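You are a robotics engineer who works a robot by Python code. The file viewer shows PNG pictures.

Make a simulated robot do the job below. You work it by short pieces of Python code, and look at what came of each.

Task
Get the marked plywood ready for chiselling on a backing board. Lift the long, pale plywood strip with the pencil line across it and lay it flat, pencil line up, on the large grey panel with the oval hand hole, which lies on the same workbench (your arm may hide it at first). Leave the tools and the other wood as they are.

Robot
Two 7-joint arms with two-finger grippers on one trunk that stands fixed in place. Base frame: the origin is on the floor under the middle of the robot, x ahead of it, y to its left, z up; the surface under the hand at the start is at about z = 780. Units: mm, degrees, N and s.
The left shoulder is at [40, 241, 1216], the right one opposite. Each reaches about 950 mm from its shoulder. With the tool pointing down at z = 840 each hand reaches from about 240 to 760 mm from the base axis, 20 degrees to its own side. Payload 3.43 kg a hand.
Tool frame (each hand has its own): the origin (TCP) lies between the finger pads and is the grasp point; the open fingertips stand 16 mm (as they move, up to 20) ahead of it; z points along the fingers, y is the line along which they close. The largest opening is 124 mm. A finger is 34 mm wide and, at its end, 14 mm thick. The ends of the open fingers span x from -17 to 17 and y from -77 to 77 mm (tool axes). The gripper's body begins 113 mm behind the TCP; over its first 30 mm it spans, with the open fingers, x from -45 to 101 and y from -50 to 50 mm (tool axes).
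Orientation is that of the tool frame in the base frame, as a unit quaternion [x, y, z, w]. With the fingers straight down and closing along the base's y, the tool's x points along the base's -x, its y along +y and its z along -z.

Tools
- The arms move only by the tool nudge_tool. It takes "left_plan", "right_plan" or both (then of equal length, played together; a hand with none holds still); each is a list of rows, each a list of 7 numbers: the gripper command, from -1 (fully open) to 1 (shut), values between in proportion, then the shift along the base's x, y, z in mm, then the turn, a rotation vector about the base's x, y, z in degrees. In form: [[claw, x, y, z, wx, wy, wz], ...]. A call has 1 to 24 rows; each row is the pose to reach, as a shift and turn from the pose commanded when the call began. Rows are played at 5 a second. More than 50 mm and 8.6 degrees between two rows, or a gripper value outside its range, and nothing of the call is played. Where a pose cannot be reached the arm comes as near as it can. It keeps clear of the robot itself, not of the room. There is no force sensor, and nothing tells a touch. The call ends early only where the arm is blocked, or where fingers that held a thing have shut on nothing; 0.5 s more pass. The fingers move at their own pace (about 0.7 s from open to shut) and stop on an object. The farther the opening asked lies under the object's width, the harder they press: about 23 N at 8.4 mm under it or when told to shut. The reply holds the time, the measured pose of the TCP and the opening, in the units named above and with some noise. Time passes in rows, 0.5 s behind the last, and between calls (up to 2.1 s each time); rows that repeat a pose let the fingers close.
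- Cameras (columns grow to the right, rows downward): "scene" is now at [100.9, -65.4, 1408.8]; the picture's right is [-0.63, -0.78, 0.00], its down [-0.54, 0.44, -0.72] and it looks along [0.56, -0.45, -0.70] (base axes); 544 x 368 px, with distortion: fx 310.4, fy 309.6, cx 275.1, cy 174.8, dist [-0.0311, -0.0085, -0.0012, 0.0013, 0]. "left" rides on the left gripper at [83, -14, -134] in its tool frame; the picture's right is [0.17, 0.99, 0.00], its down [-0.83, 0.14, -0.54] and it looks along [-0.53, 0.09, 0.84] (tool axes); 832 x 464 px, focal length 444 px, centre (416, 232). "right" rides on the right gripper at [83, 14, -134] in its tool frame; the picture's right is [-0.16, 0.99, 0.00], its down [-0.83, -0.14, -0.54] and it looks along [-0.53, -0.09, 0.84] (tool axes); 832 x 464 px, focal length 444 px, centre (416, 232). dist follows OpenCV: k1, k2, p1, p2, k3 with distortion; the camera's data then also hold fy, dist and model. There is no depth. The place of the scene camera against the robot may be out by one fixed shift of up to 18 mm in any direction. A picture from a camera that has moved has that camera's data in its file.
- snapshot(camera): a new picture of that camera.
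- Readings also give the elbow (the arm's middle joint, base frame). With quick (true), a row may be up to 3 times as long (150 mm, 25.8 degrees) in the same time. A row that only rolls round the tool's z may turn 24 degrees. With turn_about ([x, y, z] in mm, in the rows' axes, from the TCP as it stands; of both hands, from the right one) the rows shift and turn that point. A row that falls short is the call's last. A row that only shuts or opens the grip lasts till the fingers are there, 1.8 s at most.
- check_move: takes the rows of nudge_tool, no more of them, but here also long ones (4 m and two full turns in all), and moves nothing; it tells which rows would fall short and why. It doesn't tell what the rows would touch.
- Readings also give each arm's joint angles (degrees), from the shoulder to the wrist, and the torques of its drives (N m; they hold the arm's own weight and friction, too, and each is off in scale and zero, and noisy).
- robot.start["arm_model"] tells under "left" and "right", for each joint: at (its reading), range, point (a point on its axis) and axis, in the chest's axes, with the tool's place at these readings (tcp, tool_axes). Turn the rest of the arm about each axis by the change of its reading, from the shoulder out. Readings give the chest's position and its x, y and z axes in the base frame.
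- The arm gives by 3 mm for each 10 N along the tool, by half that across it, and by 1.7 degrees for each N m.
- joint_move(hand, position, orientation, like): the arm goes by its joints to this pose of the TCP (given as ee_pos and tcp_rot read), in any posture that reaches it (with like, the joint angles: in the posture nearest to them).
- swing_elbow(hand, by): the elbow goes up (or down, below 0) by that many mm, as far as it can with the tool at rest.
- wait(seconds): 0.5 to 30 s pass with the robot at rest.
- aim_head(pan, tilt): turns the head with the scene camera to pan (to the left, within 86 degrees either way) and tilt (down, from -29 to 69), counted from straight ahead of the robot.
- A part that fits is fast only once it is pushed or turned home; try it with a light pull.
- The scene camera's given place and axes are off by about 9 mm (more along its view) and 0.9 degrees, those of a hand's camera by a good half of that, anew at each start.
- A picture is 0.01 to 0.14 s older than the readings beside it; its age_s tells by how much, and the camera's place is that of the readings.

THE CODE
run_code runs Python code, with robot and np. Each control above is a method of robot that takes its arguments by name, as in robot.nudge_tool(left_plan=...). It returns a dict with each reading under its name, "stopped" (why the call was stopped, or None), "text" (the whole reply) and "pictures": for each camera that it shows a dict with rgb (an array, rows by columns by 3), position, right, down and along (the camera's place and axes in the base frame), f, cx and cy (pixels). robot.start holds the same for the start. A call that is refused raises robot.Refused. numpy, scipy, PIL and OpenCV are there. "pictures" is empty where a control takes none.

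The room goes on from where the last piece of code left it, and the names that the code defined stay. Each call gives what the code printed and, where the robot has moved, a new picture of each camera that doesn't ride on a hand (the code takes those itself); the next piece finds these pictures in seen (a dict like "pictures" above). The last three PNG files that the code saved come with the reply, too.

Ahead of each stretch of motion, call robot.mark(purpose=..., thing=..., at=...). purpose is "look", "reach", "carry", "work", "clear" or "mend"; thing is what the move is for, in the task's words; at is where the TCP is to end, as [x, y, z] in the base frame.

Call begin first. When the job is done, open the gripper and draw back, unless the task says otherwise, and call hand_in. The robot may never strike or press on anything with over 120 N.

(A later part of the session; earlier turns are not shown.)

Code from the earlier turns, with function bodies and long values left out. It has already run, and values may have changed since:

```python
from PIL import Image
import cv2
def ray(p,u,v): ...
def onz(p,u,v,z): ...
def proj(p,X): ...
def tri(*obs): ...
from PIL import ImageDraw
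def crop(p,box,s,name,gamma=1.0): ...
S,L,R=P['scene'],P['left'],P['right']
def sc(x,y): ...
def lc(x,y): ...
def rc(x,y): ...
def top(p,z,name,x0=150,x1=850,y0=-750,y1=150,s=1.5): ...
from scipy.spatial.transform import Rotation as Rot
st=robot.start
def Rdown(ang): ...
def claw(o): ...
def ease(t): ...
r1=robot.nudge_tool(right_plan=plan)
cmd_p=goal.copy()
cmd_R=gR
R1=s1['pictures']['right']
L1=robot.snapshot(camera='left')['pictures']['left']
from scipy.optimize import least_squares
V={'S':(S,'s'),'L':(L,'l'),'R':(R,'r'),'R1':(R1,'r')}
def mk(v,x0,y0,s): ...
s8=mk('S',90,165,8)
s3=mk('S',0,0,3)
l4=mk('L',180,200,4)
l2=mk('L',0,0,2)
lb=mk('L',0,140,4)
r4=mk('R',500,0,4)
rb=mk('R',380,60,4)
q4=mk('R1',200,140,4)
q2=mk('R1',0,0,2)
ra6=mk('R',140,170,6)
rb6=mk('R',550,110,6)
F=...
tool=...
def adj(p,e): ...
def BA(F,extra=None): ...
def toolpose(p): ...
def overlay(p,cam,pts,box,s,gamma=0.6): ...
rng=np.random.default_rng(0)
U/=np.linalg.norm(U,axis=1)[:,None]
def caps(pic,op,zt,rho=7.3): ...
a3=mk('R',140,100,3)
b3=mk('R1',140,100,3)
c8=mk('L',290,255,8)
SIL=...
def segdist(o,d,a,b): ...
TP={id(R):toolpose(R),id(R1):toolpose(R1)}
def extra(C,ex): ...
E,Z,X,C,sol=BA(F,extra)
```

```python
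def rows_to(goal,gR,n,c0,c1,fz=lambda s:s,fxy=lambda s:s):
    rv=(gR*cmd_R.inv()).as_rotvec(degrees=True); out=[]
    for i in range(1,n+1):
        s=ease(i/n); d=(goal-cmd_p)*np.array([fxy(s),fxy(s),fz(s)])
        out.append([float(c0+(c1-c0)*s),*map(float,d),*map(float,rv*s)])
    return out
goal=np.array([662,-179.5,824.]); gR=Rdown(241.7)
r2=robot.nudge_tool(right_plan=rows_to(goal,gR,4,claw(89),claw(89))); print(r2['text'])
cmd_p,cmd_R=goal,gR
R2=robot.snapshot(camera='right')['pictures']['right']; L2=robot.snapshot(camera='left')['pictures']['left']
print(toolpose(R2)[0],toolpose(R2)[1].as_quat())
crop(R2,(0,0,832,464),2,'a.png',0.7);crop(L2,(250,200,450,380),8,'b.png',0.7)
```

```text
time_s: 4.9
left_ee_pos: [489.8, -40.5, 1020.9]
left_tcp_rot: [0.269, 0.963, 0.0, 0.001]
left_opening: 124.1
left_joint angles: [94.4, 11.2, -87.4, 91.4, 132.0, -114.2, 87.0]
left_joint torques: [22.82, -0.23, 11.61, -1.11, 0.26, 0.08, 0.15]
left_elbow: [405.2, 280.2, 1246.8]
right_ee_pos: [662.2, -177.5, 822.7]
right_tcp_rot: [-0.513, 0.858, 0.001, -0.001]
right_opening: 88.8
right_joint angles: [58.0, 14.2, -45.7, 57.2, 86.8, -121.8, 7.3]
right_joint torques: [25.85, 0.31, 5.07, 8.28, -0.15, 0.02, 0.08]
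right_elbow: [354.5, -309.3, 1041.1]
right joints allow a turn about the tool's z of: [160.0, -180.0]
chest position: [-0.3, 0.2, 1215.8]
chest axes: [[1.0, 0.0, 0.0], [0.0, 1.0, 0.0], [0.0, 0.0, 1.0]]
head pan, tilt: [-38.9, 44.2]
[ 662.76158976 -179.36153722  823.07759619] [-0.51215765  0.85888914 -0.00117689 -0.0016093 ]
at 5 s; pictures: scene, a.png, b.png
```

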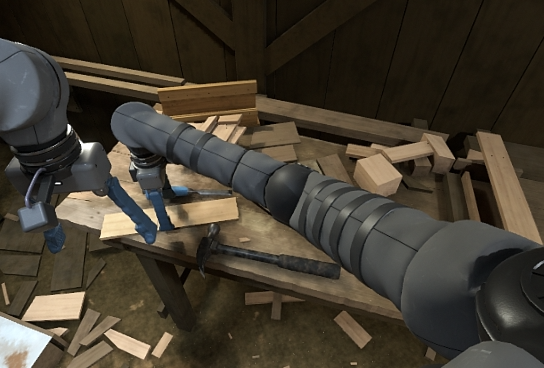

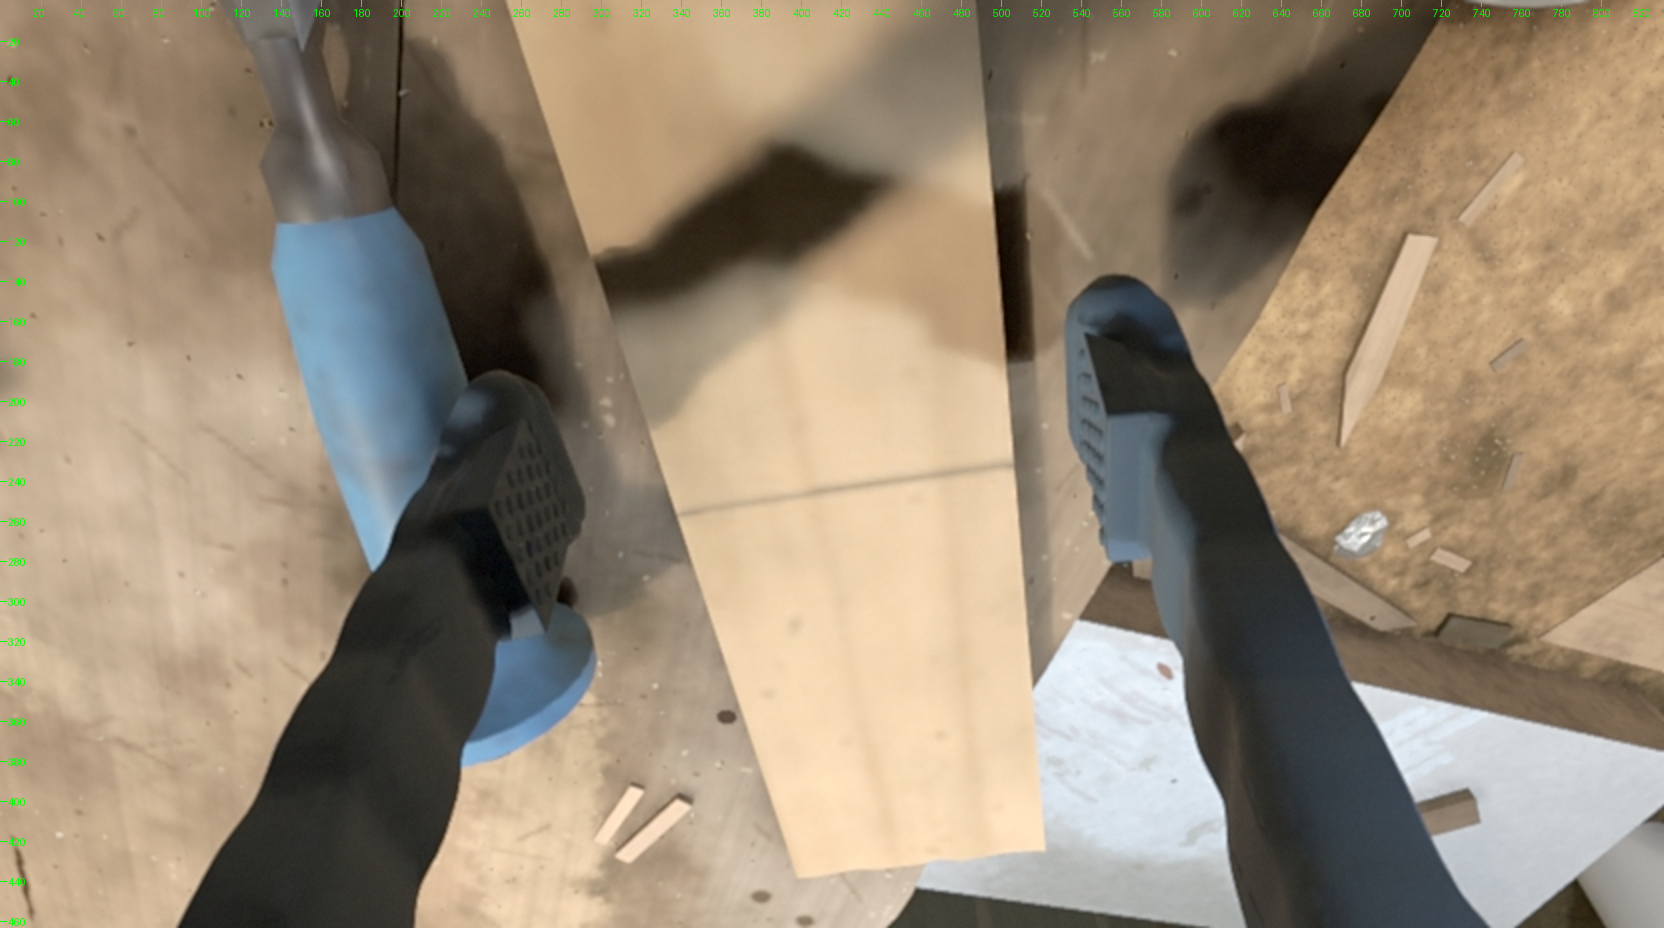

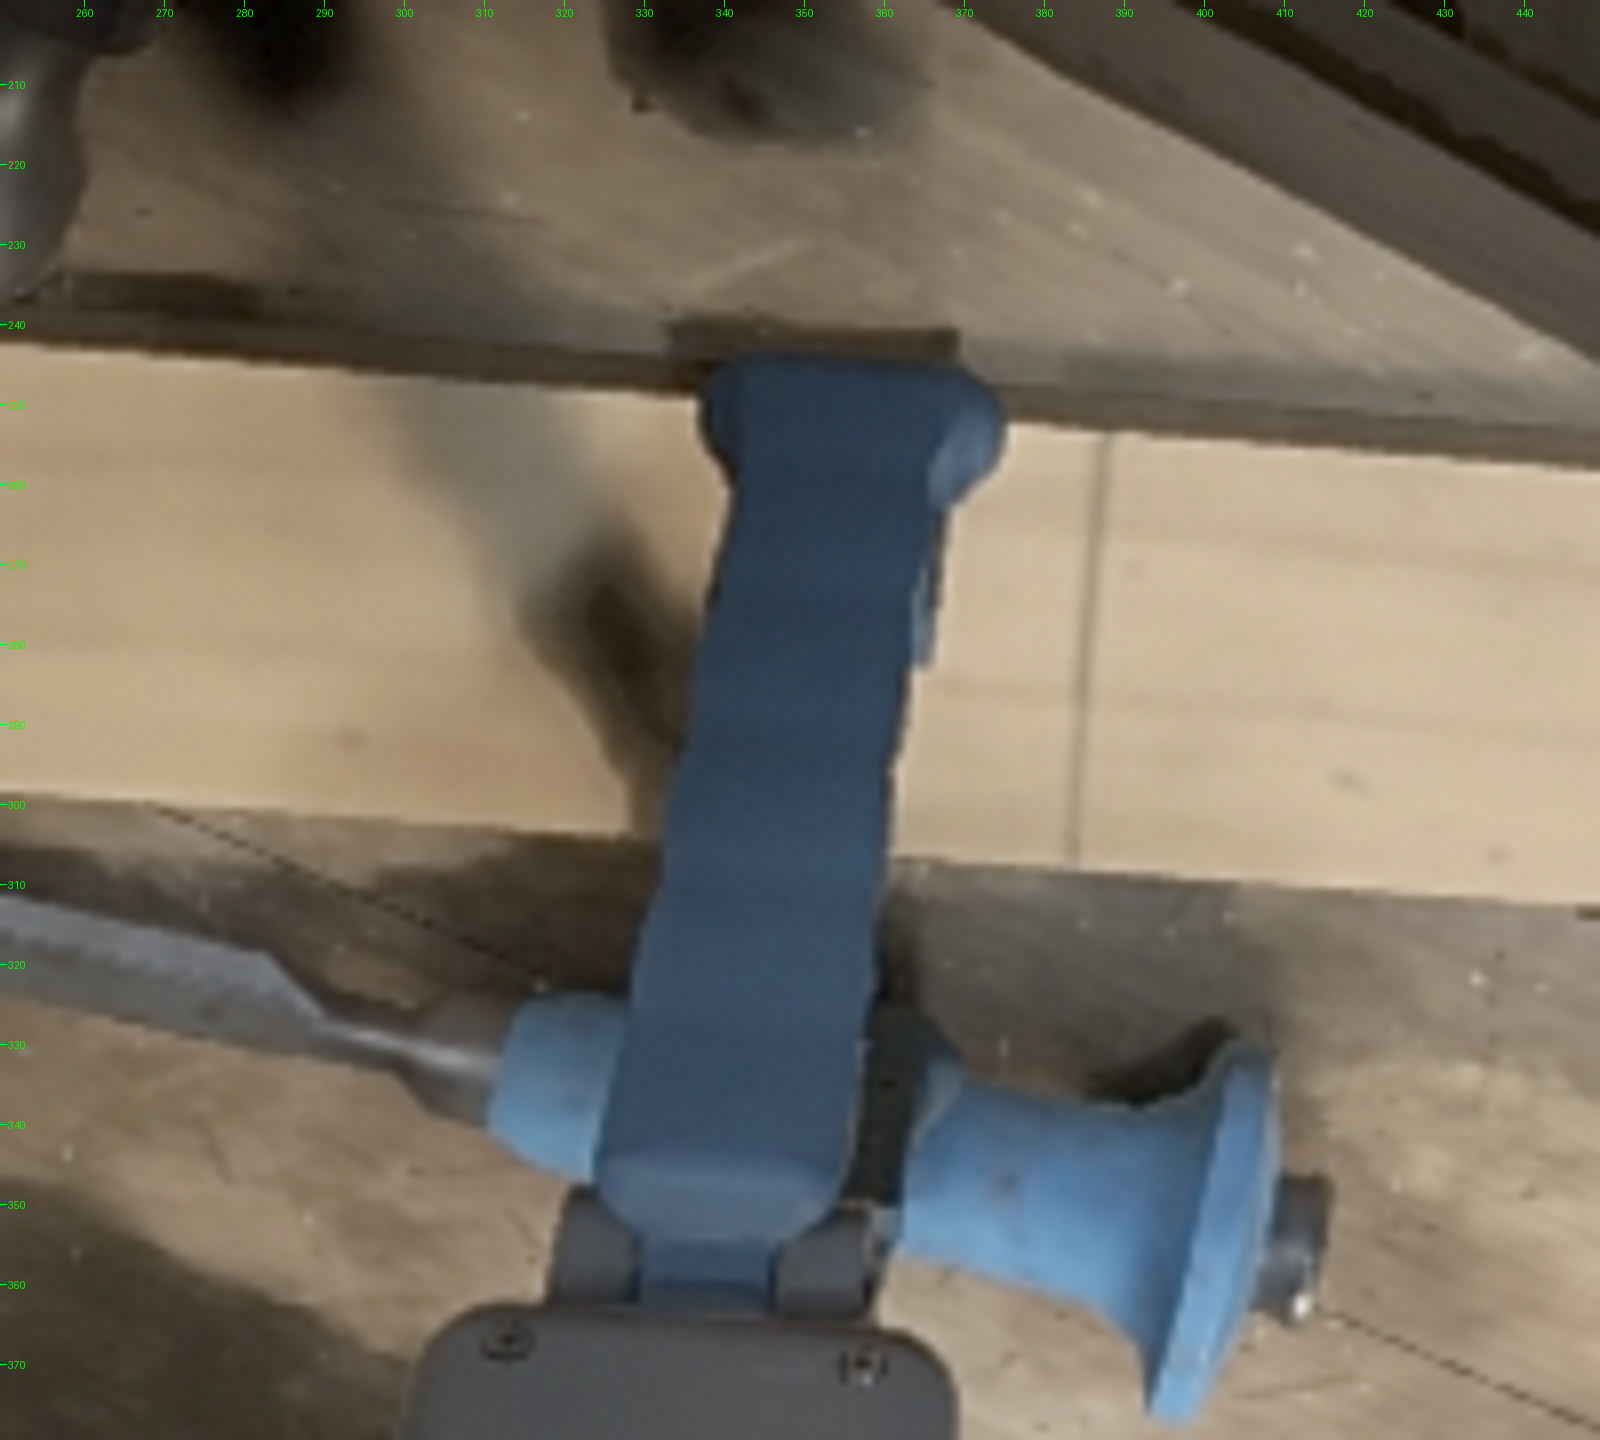

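```python
V['R2']=(R2,'r'); TP[id(R2)]=toolpose(R2)
t2=mk('R2',0,0,2); d8=mk('L',250,200,8)
for k,q in {'nearleft':(1045,850),'farleft':(799,879),'linefar':(679,515),'linenear':(1014,464),'sp1':(795,624),'sp2':(767,693),'sp3':(938,735),'nailA':(761,897),'nailB':(805,920),'chip1':(637,788),'chip2':(622,860)}.items(): F[k][1].append(t2(*q))
F['nailC']=('bench',[q4(629,577),t2(727,717)])
F['dot']=('bench',[q4(511,520),t2(655,686),d8(1477,978)])
F['pap']=(None,[q2(1332,509),t2(1361,534)])
F['stk']=(None,[q2(1398,223),t2(1437,238)]);F['stk2']=(None,[q2(1310,423),t2(1341,446)]);F['rust']=(None,[q2(1140,638),t2(1165,671)])
PAD=[(R,0,1,-1,ra6(356,561)),(R,0,-1,-1,ra6(556,931)),(R,0,1,1,rb6(331,571)),(R,0,-1,1,rb6(307,1010)),
(R1,1,1,-1,q4(117,461)),(R1,1,-1,-1,q4(238,714)),(R1,1,1,1,q4(1482,263)),(R1,1,-1,1,q4(1477,559)),(R1,1,-1,1,c8(583,535)),
(R2,2,1,-1,t2(490,506)),(R2,2,-1,-1,t2(548,631)),(R2,2,1,1,t2(1108,414)),(R2,2,-1,1,t2(1107,561)),(R2,2,-1,1,d8(931,665))]
def extra2(C,ex):
    r=[]
    for pic,i,sx,sg,(v,u,w) in PAD:
        p,Rr=TP[id(pic)]; Q=p+Rr.apply([sx*(11+ex[0]),sg*([52,43,38][i]+ex[1+i]),-30+ex[4+i]])
        r+=list((proj(C[v],Q)[0]-[u,w])/1.2)
    return r
E,Z,X,C,sol=BA(F,extra2)
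print(sol.fun[-2*len(PAD):].round(1))
for k in ['nearleft','farleft','linefar','linenear','farright','knot','ptip','p3','stk','stk2']: print(k,X[k].round(1))
overlay(R2,C['R2'],caps(R2,88.8,19),(140,100,700,340),3).save('b.png')
overlay(L2,C['L'],caps(R2,88.8,19),(290,225,410,355),8).save('c.png')
p,Rr=TP[id(R2)]
for k in ['nearleft','farleft','linefar','linenear','farright']: print(k,Rr.inv().apply(X[k]-p).round(1))
```

```text
cost 34.26326147632414 270 {'s': array([-1.57, -8.78,  2.12,  0.64,  0.49,  0.11]), 'l': array([-2.46, -0.46, -1.62, -0.53,  0.19,  0.97]), 'r': array([ 7.64,  1.59,  8.74,  0.21, -1.52,  0.1 ])} {'bench': np.float64(781.2042183138748), 'strip': np.float64(790.2509104748341), 'panel': np.float64(793.2606087318953)} [3.79593382 3.72151233 3.98669964] [ 1.4  4.6  5.1  5.7  3.8  5.4  6.  -0.   0.  -0. ]
[-0.1 -0.5  0.6  0.   0.1 -0.3  0.2  0.7 -0.3  0.3  0.6 -0.2 -0.3  0.6  0.5 -0.3 -0.1 -0.6 -0.8 -0.5 -0.1 -0.1 -1.2  0.8  0.4 -0.4 -0.3  0.3]
nearleft [710.  -14.8 790. ]
farleft [776.5 -48.5 790.3]
linefar [ 710.5 -169.2  790.3]
linenear [ 644.6 -134.6  790.2]
farright [ 613.2 -348.7  790.3]
knot [ 588.2 -158.3  781.2]
ptip [ 682.4 -362.8  793.3]
p3 [ 591.9 -623.6  793.3]
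stk [297.4 414.2 -28.2]
stk2 [483.3 615.2 -34.7]
nearleft [-167.4   36.7   32.4]
farleft [-169.3  -37.9   32.1]
linefar [-31.7 -37.2  32.6]
linenear [-30.9  37.3  32.7]
farright [172.4 -36.9  33.5]
at 5 s; pictures: b.png, c.png
```

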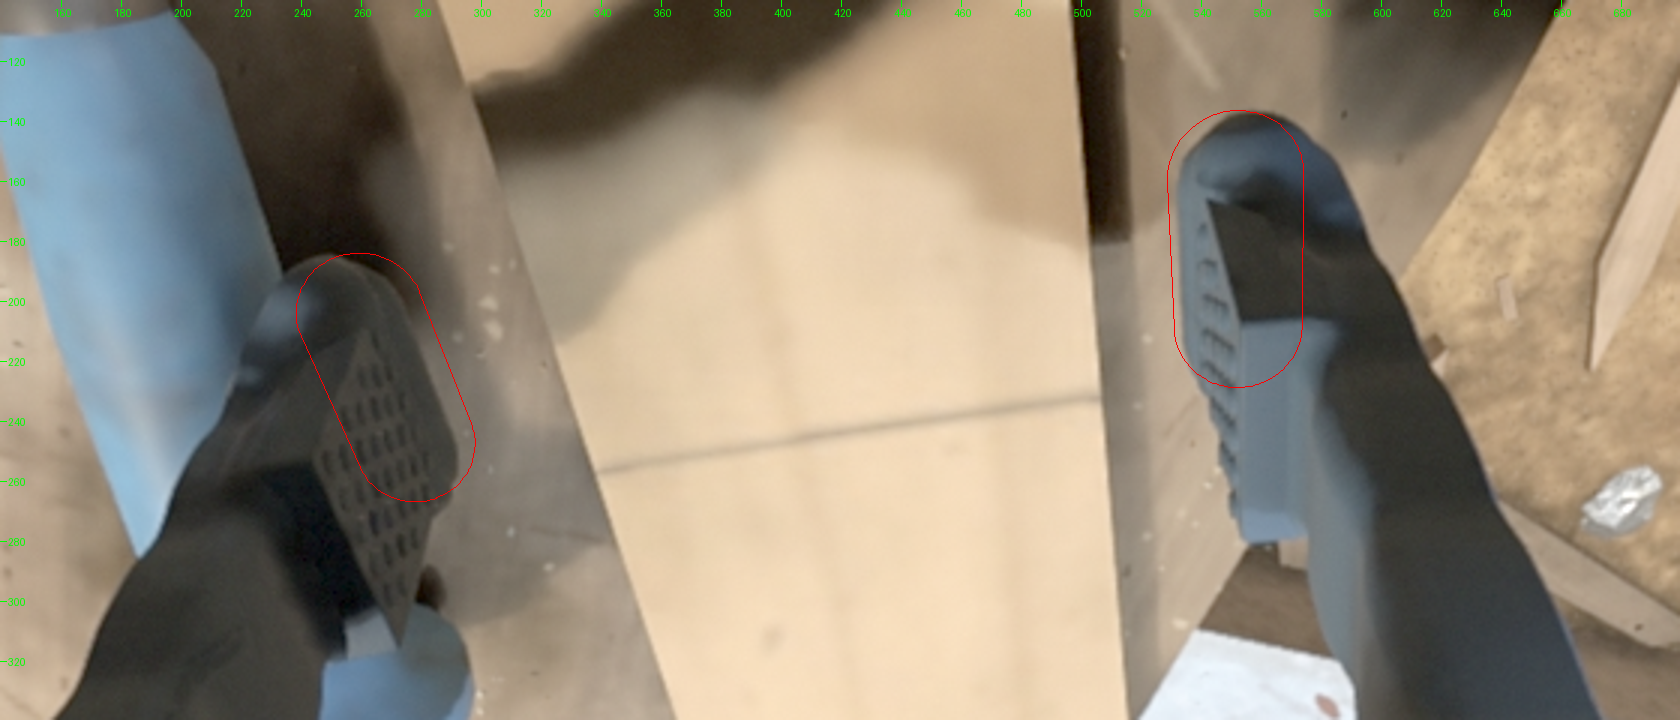

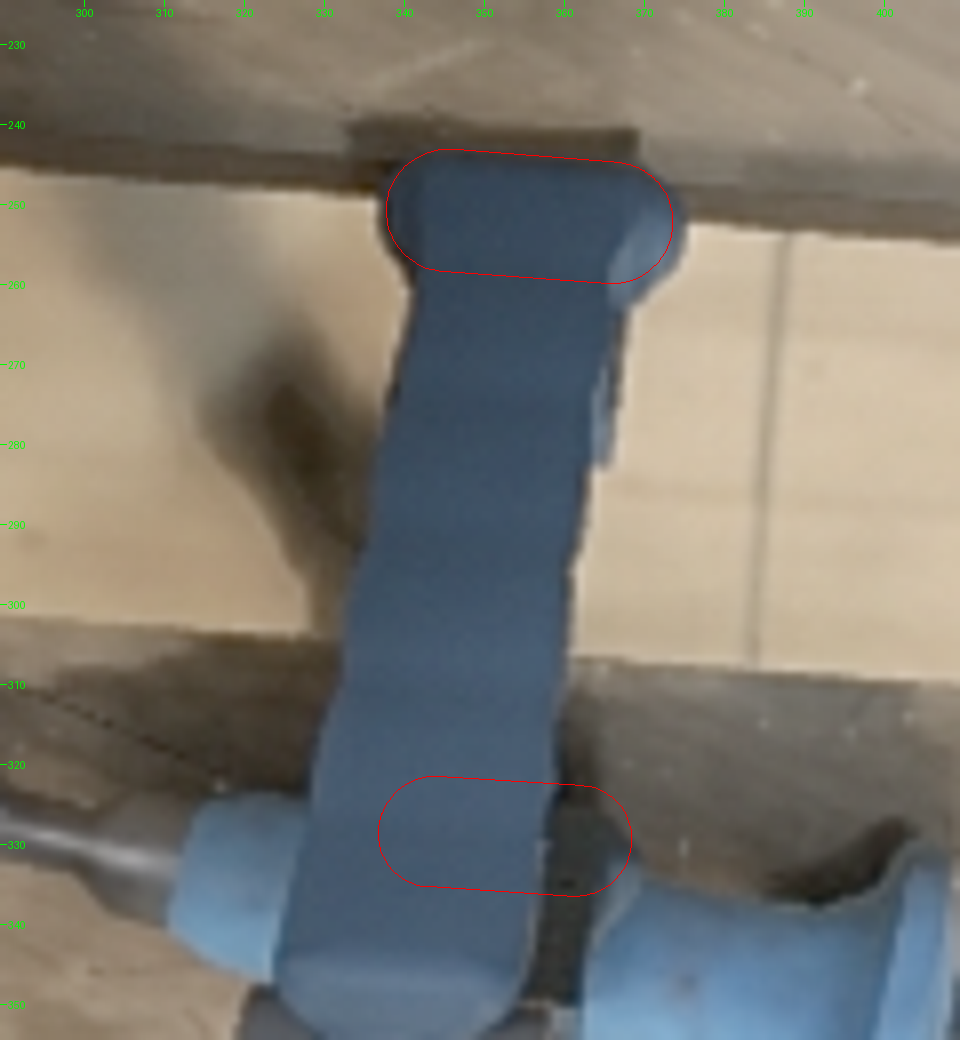

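```python
goal=np.array([661.7,-179.7,801.5])
robot.mark(purpose='reach',thing='long pale plywood strip with the pencil line',at=goal.tolist())
plan=rows_to(goal,cmd_R,3,claw(89),claw(89))
plan+= [[1.0]+plan[-1][1:]]
r3=robot.nudge_tool(right_plan=plan); print(r3['text'])
cmd_p=goal
R3=robot.snapshot(camera='right')['pictures']['right']; L3=robot.snapshot(camera='left')['pictures']['left']
print(toolpose(R3)[0],toolpose(R3)[1].as_quat())
crop(R3,(0,0,832,464),2,'a.png',0.7);crop(L3,(250,200,450,380),8,'b.png',0.7)
```

```text
time_s: 7.7
left_ee_pos: [489.8, -40.4, 1020.8]
left_tcp_rot: [0.269, 0.963, 0.0, 0.0]
left_opening: 124.1
left_joint angles: [94.4, 11.2, -87.4, 91.4, 132.0, -114.2, 87.0]
left_joint torques: [22.92, -0.92, 11.63, -1.49, 0.27, -0.03, 0.2]
left_elbow: [405.2, 280.2, 1246.8]
right_ee_pos: [663.8, -180.4, 805.8]
right_tcp_rot: [-0.513, 0.859, 0.001, -0.001]
right_opening: 0.0
right_joint angles: [57.2, 13.8, -45.9, 55.2, 84.2, -118.4, 4.4]
right_joint torques: [26.58, -0.62, 5.42, 7.79, -0.06, -0.11, 0.12]
right_elbow: [353.0, -309.0, 1036.8]
right joints allow a turn about the tool's z of: [170.0, -170.0]
chest position: [-0.3, 0.2, 1215.8]
chest axes: [[1.0, 0.0, 0.0], [0.0, 1.0, 0.0], [0.0, 0.0, 1.0]]
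head pan, tilt: [-39.0, 44.2]
stopped in row 4 (right hand): the held thing left the tool; the commanded pose is now the measured one
[ 663.14209361 -179.90868259  806.45788031] [-0.5123153   0.85879499 -0.00088691 -0.00184868]
at 8 s; pictures: scene, a.png, b.png
```

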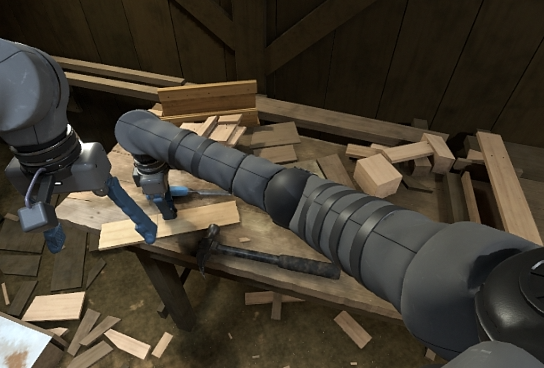

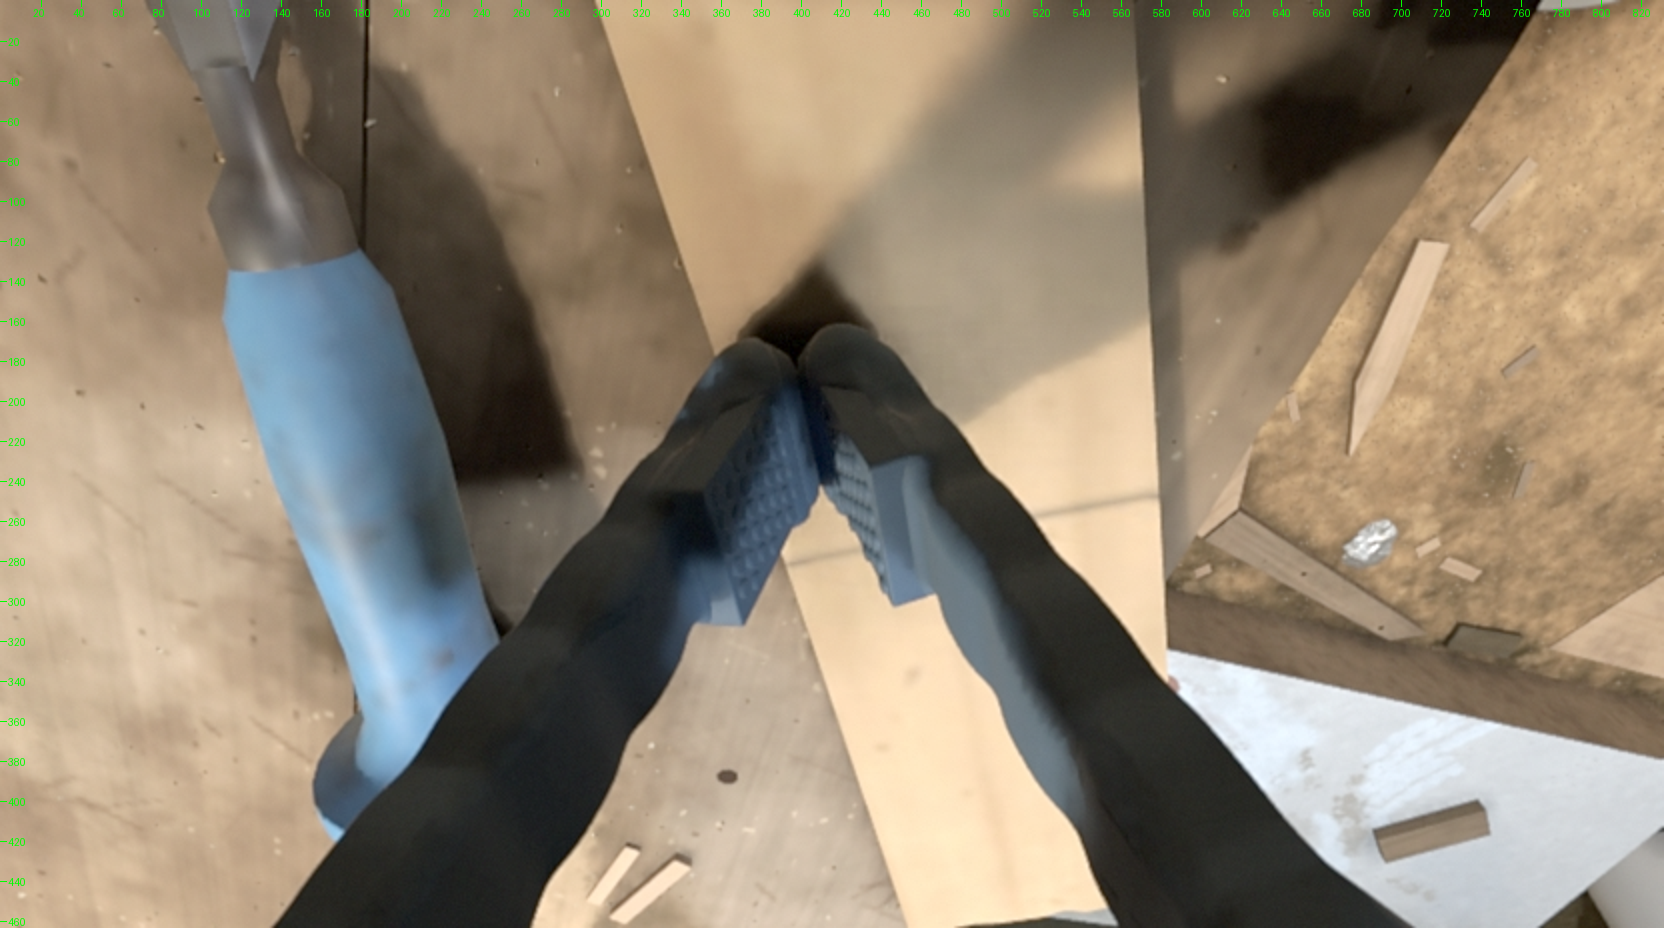

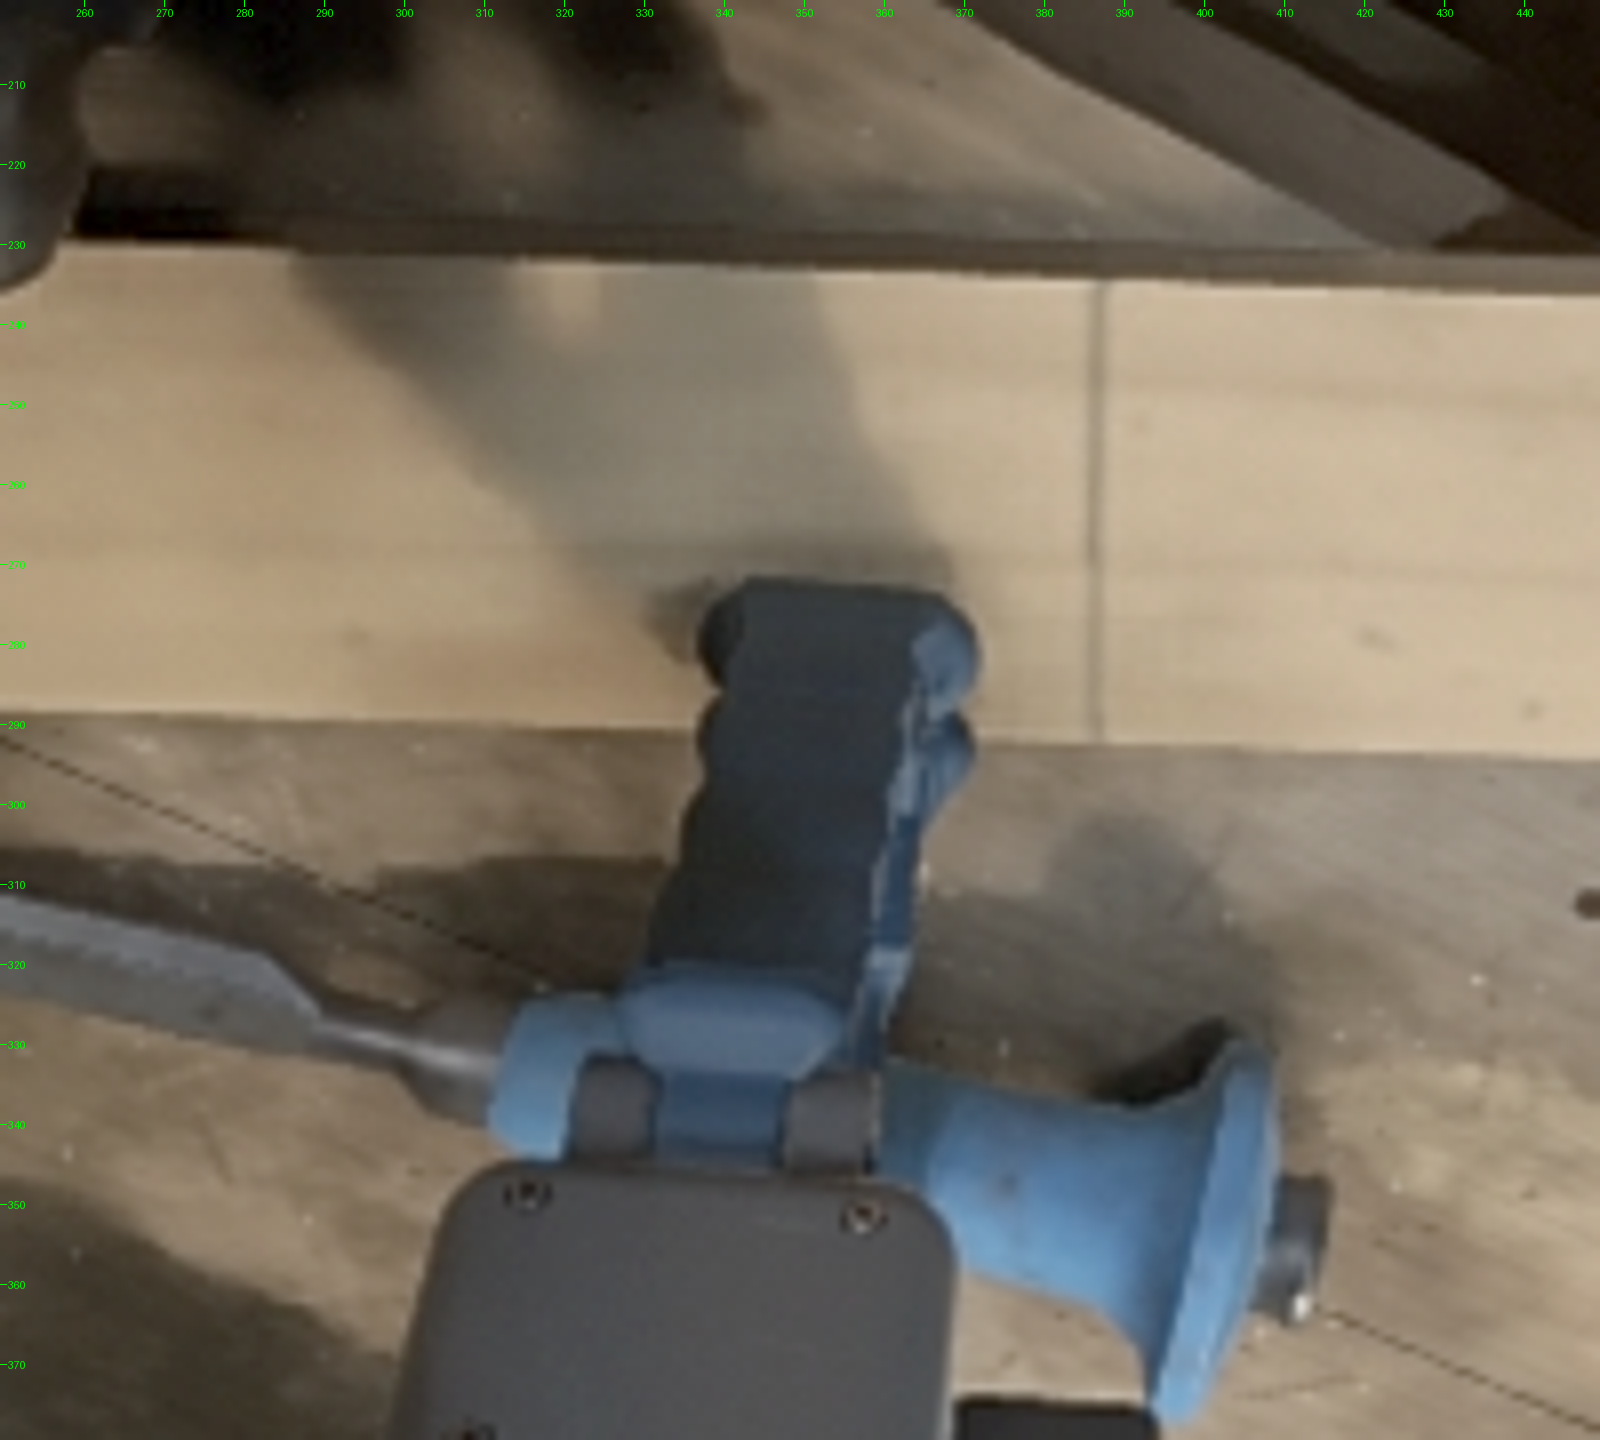

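```python
TP[id(R3)]=toolpose(R3)
C['R3']=adj(R3,E['r'])
O=np.array([662,-180,0.]); ax=Rdown(241.7).apply([1,0,0]); ay=Rdown(241.7).apply([0,1,0])
def rect(pic,cam,z,xr=(-60,120),yr=(-80,100),s=3,g=0.7):
    xs=np.arange(xr[1],xr[0],-1/s); ys=np.arange(yr[0],yr[1],1/s); Y,Xx=np.meshgrid(ys,xs)
    pts=O+Xx.reshape(-1,1)*ax+Y.reshape(-1,1)*ay+[0,0,z]
    uv=proj(cam,pts).reshape(*Xx.shape,2).astype(np.float32)
    a=cv2.remap(pic['rgb'],uv[...,0],uv[...,1],cv2.INTER_CUBIC)
    im=Image.fromarray((255*(a/255.)**g).astype(np.uint8)); d=ImageDraw.Draw(im)
    for x in range(xr[0]+20,xr[1],20):
        d.text((0,(xr[1]-x)*s-5),str(x),fill=(0,255,0))
        for y in range(yr[0]+20,yr[1],20): d.ellipse([(y-yr[0])*s-1,(xr[1]-x)*s-1,(y-yr[0])*s+1,(xr[1]-x)*s+1],fill=(0,255,0))
    for y in range(yr[0]+20,yr[1],20): d.text(((y-yr[0])*s-6,0),str(y),fill=(0,255,0))
    return im
zs,zb=Z['strip'],Z['bench']
ims=[[rect(R1,C['R1'],zs),rect(R2,C['R2'],zb),rect(R3,C['R3'],zs)],[rect(L1,C['L'],zs),rect(L2,C['L'],zb),rect(L3,C['L'],zs)]]
Image.fromarray(np.vstack([np.hstack([np.array(i) for i in r]) for r in ims])).save('a.png')
for pic in (R1,R2,R3):
    p=TP[id(pic)][0]-O; print(p@ax,p@ay,p[2])
S3=robot.snapshot(camera='scene')['pictures']['scene']
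crop(S3,(90,165,260,290),8,'b.png',0.8)
crop(L3,(0,0,832,464),2,'c.png',0.8)
```

```text
-3.455915552537477 10.805058886707396 885.9236932811525
-0.9232127482564022 -0.3678748626443468 823.077596188755
-0.6218560309275137 -0.9622950522026048 806.4578803084389
at 8 s; pictures: a.png, b.png, c.png
```

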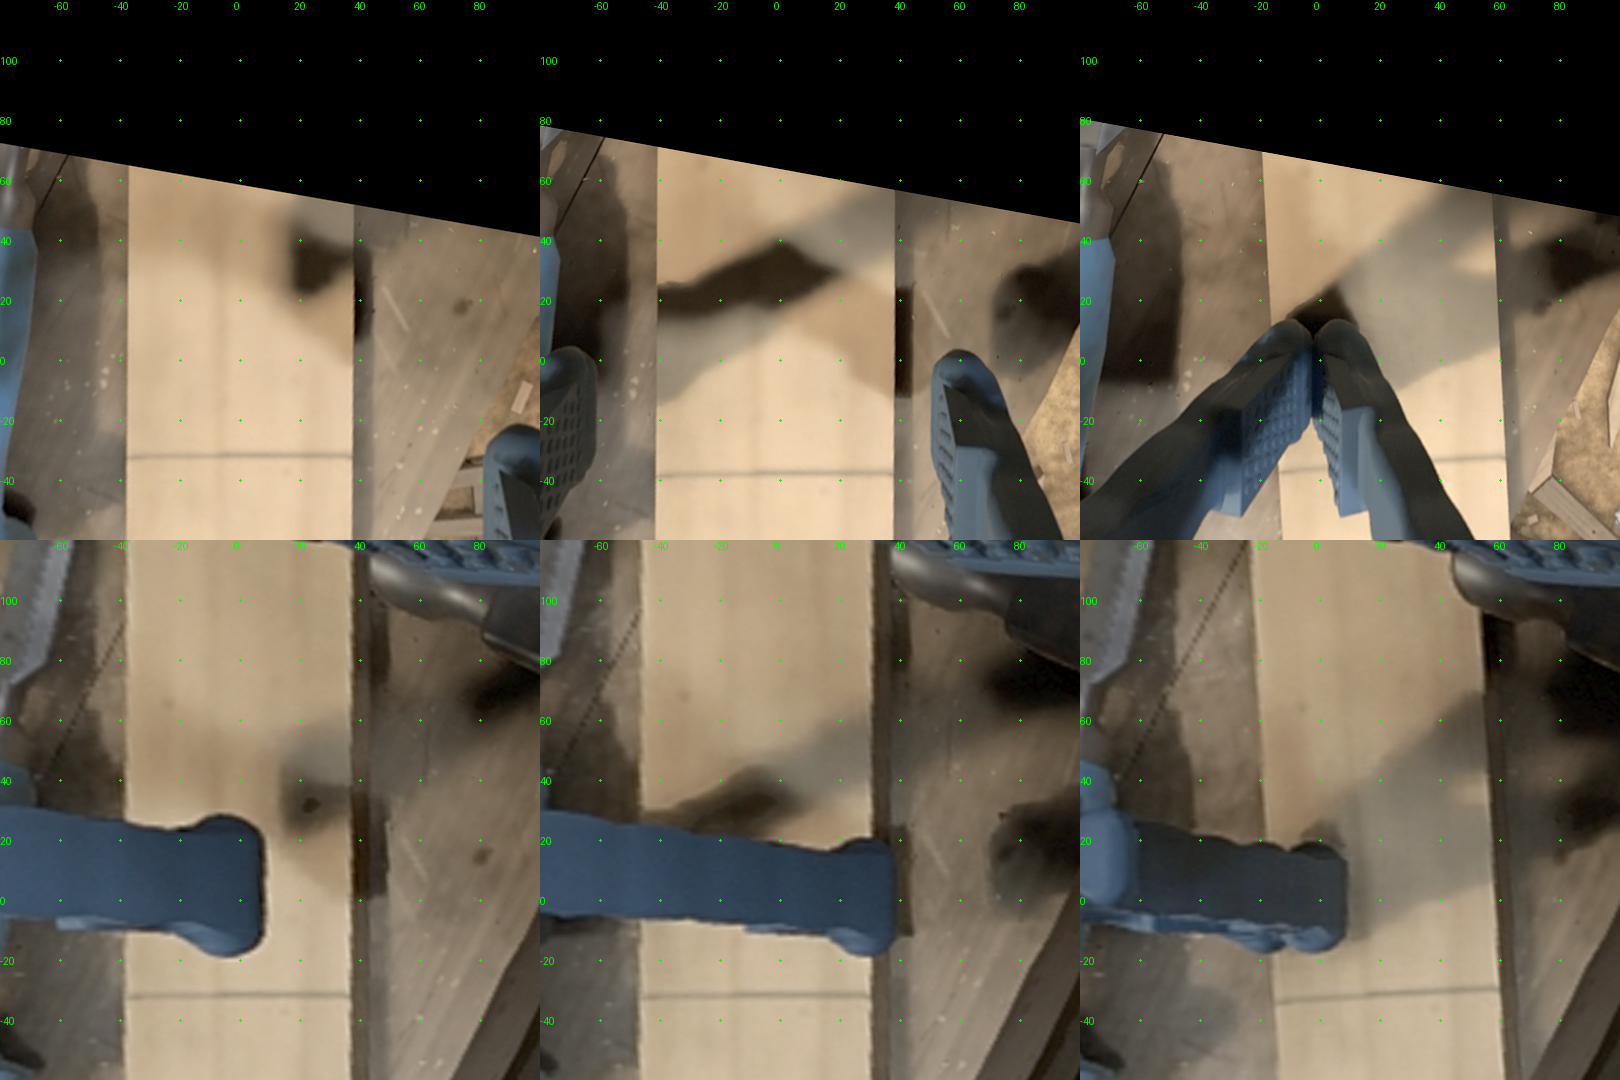

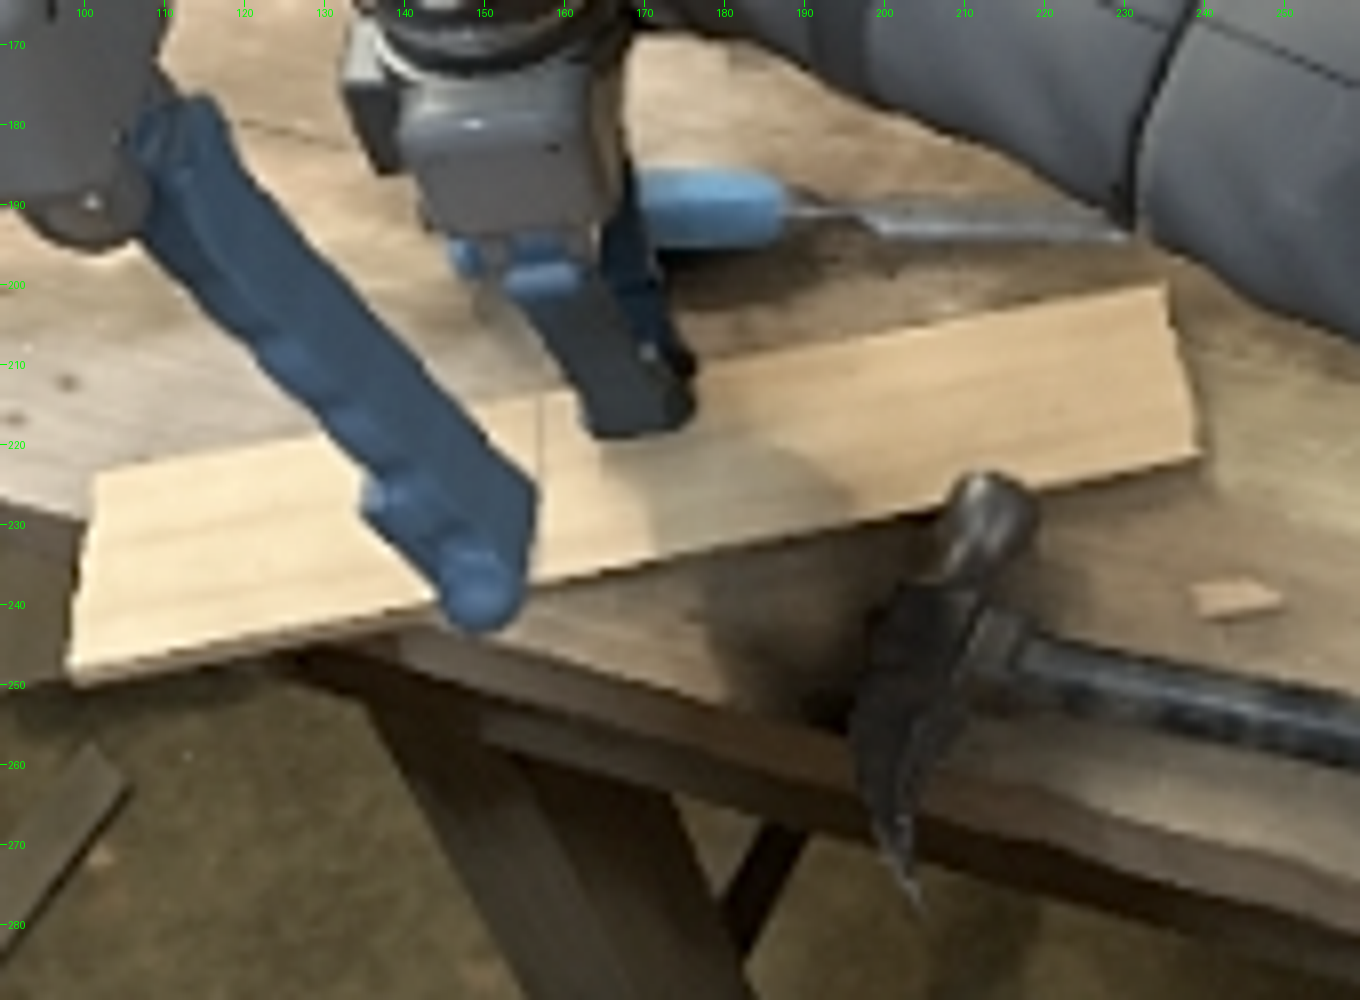

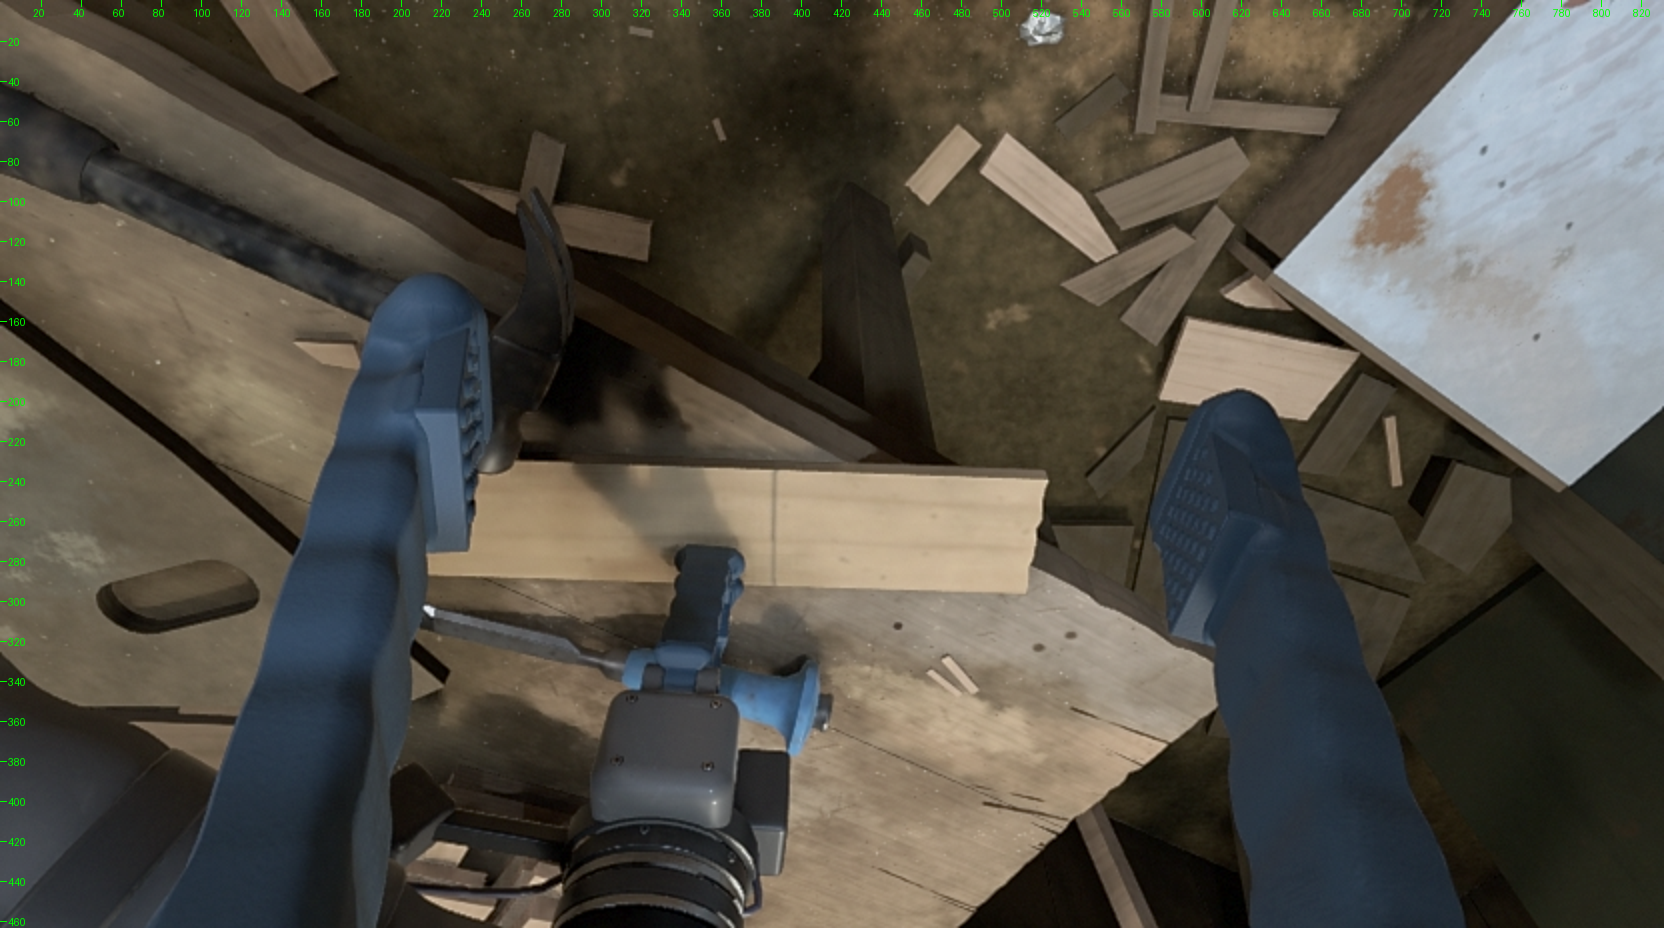

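```python
from scipy.ndimage import map_coordinates, gaussian_filter1d
def edge(pic,cam,z,y0,xs,sl=0,O=O,ax=ax,ay=ay,w=5):
    g=pic['rgb'].astype(float).mean(2); out=[]
    for x in xs:
        ys=y0+sl*x+np.arange(-w,w,.05); uv=proj(cam,O+x*ax+ys[:,None]*ay+[0,0,z])
        pr=map_coordinates(g,[uv[:,1],uv[:,0]],order=3); d=np.abs(gaussian_filter1d(pr,8,order=1)); out.append(ys[d.argmax()])
    out=np.array(out); c=np.polyfit(xs,out,1); m=np.abs(np.polyval(c,xs)-out)<0.8
    return np.polyfit(xs[m],out[m],1)
for nm,pic,cam,y0,y1,sl,xs in [('R1',R1,C['R1'],-37,37,0,np.arange(-120,0,3.)),('R2',R2,C['R2'],-37,37,0,np.arange(-90,-20,2.)),('L',L,C['L'],-37,37,0,np.arange(-120,90,3.)),
   ('R3',R3,C['R3'],-16,60,-.04,np.r_[np.arange(-70,-60,2.),np.arange(20,50,2.)]),('L3',L3,C['L'],-16,59,-.04,np.r_[np.arange(-150,-25,3.),np.arange(30,90,3.)])]:
    a=edge(pic,cam,zs,y0,xs,sl); b=edge(pic,cam,zs,y1,xs,sl); print(nm,a.round(3),b.round(3),'w',(np.polyval(b-a,-40)).round(2),'camz',cam['position'][2].round(1))
# pad corners when shut
p,Rr=TP[id(R3)]
for sx,q in [(-1,(745,625)),(1,(704,492)),(1,(872,465)),(-1,(894,606))]:
    o,d=ray(C['R3'],q[0]/2-.5,q[1]/2-.5); o=Rr.inv().apply(o-p); d=Rr.inv().apply(d); print((o+d*(sx*12.4-o[0])/d[0]).round(1))
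t3=lambda x,y:(C['R3'],x/2-.5,y/2-.5)
print('nailC',onz(*t3(727,776),zb).round(1),X['nailC'].round(1),'dot',onz(*t3(651,745),zb).round(1),X['dot'].round(1))
loc=lambda Q:np.array([(Q-O)@ax,(Q-O)@ay,Q[2]]).round(1)
for q in [(1048,480),(1025,594)]: print(loc(onz(C['L'],q[0]/2-.5,q[1]/2-.5,zs)))
for q in [(66,667),(95,475),(1166,285),(1202,455)]: print(loc(onz(C['S'],*s8(*q)[1:],zs)))
print('poll',loc(tri((C['S'],*s8(985,472)[1:]),(C['L'],247,236.5))[0]))
for i in range(3):
    q=robot.snapshot(camera='right')['pictures']['right']; print(toolpose(q)[0])
```

```text
R1 [  0.006 -37.675] [ 0.006 37.489] w 75.15 camz 1013.9
R2 [  0.005 -38.112] [ 0.005 36.944] w 75.05 camz 951.2
L [  0.004 -38.364] [ 0.004 36.735] w 75.12 camz 1156.4
R3 [ -0.053 -15.79 ] [-0.053 60.038] w 75.82 camz 934.6
L3 [ -0.053 -16.994] [-0.054 58.122] w 75.16 camz 1156.4
[-12.4 -11.  -28.4]
[ 12.4 -10.8 -28.7]
[ 12.4  12.3 -27.9]
[-12.4  11.6 -28.2]
nailC [ 755.2 -103.9  781.2] [ 753.7 -107.7  781.2] dot [ 762.6 -124.8  781.2] [ 761.1 -128.5  781.2]
[-165.6   66.8  790.3]
[-170.8   -8.3  790.3]
[-165.3   66.3  790.3]
[-171.    -6.7  790.3]
[169.5 -24.4 790.3]
[173.3  49.3 790.3]
poll [106.3  47.2 794.9]
[ 663.14209361 -179.90868259  806.45788031]
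[ 663.14209361 -179.90868259  806.45788031]
[ 663.14209361 -179.90868259  806.45788031]
at 8 s; pictures: none, as the robot has not moved
```

```python
cmd_p=np.array([663.3,-180.1,805.8])
G=O+1.5*ax+21.2*ay
robot.mark(purpose='mend',thing='long pale plywood strip with the pencil line',at=[float(G[0]),float(G[1]),798])
d=G+[0,0,817]-cmd_p
plan=[[1,0,0,7,0,0,0],[claw(91),d[0]*.35,d[1]*.35,d[2]+1,0,0,1.0],[claw(91),d[0]*.75,d[1]*.75,d[2]+1,0,0,2.2],[claw(91),d[0],d[1],d[2],0,0,3.0]]
r4=robot.nudge_tool(right_plan=plan); print('\n'.join(l for l in r4['text'].split('\n') if not l.startswith(('left','chest','head'))))
cmd_p=cmd_p+d; cmd_R=Rdown(244.7)
R4=robot.snapshot(camera='right')['pictures']['right']; L4=robot.snapshot(camera='left')['pictures']['left']
print(cmd_p,toolpose(R4)[0],toolpose(R4)[1].as_quat())
C['R4']=adj(R4,E['r'])
xs=np.arange(-80,0,2.)
a=edge(R4,C['R4'],zs,-16,xs,-.053); b=edge(R4,C['R4'],zs,59,xs,-.053); print(a,b,np.polyval(b-a,-40))
crop(R4,(0,0,832,464),2,'a.png',0.7)
Image.fromarray(np.hstack([np.array(rect(R4,C['R4'],zb,yr=(-60,120),s=4)),np.array(rect(L4,C['L'],zb,yr=(-60,120),s=4))])).save('b.png')
```

```text
time_s: 8.9
right_ee_pos: [642.8, -172.0, 817.7]
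right_tcp_rot: [-0.534, 0.846, 0.004, -0.001]
right_opening: 90.1
right_joint angles: [55.1, 16.1, -46.0, 63.8, 88.8, -123.9, 8.9]
right_joint torques: [25.26, 0.07, 5.77, 7.91, 0.02, -0.15, 0.07]
right_elbow: [344.2, -320.6, 1026.4]
right joints allow a turn about the tool's z of: [160.0, -180.0]
[ 642.62274779 -171.270046    817.        ] [ 642.98085456 -172.82834241  816.52208303] [-0.53356658  0.84575315  0.00243903 -0.00153915]
[ -0.05183912 -16.73615385] [-0.0524308  58.24467971] 75.00450074939026
at 9 s; pictures: scene, a.png, b.png
```

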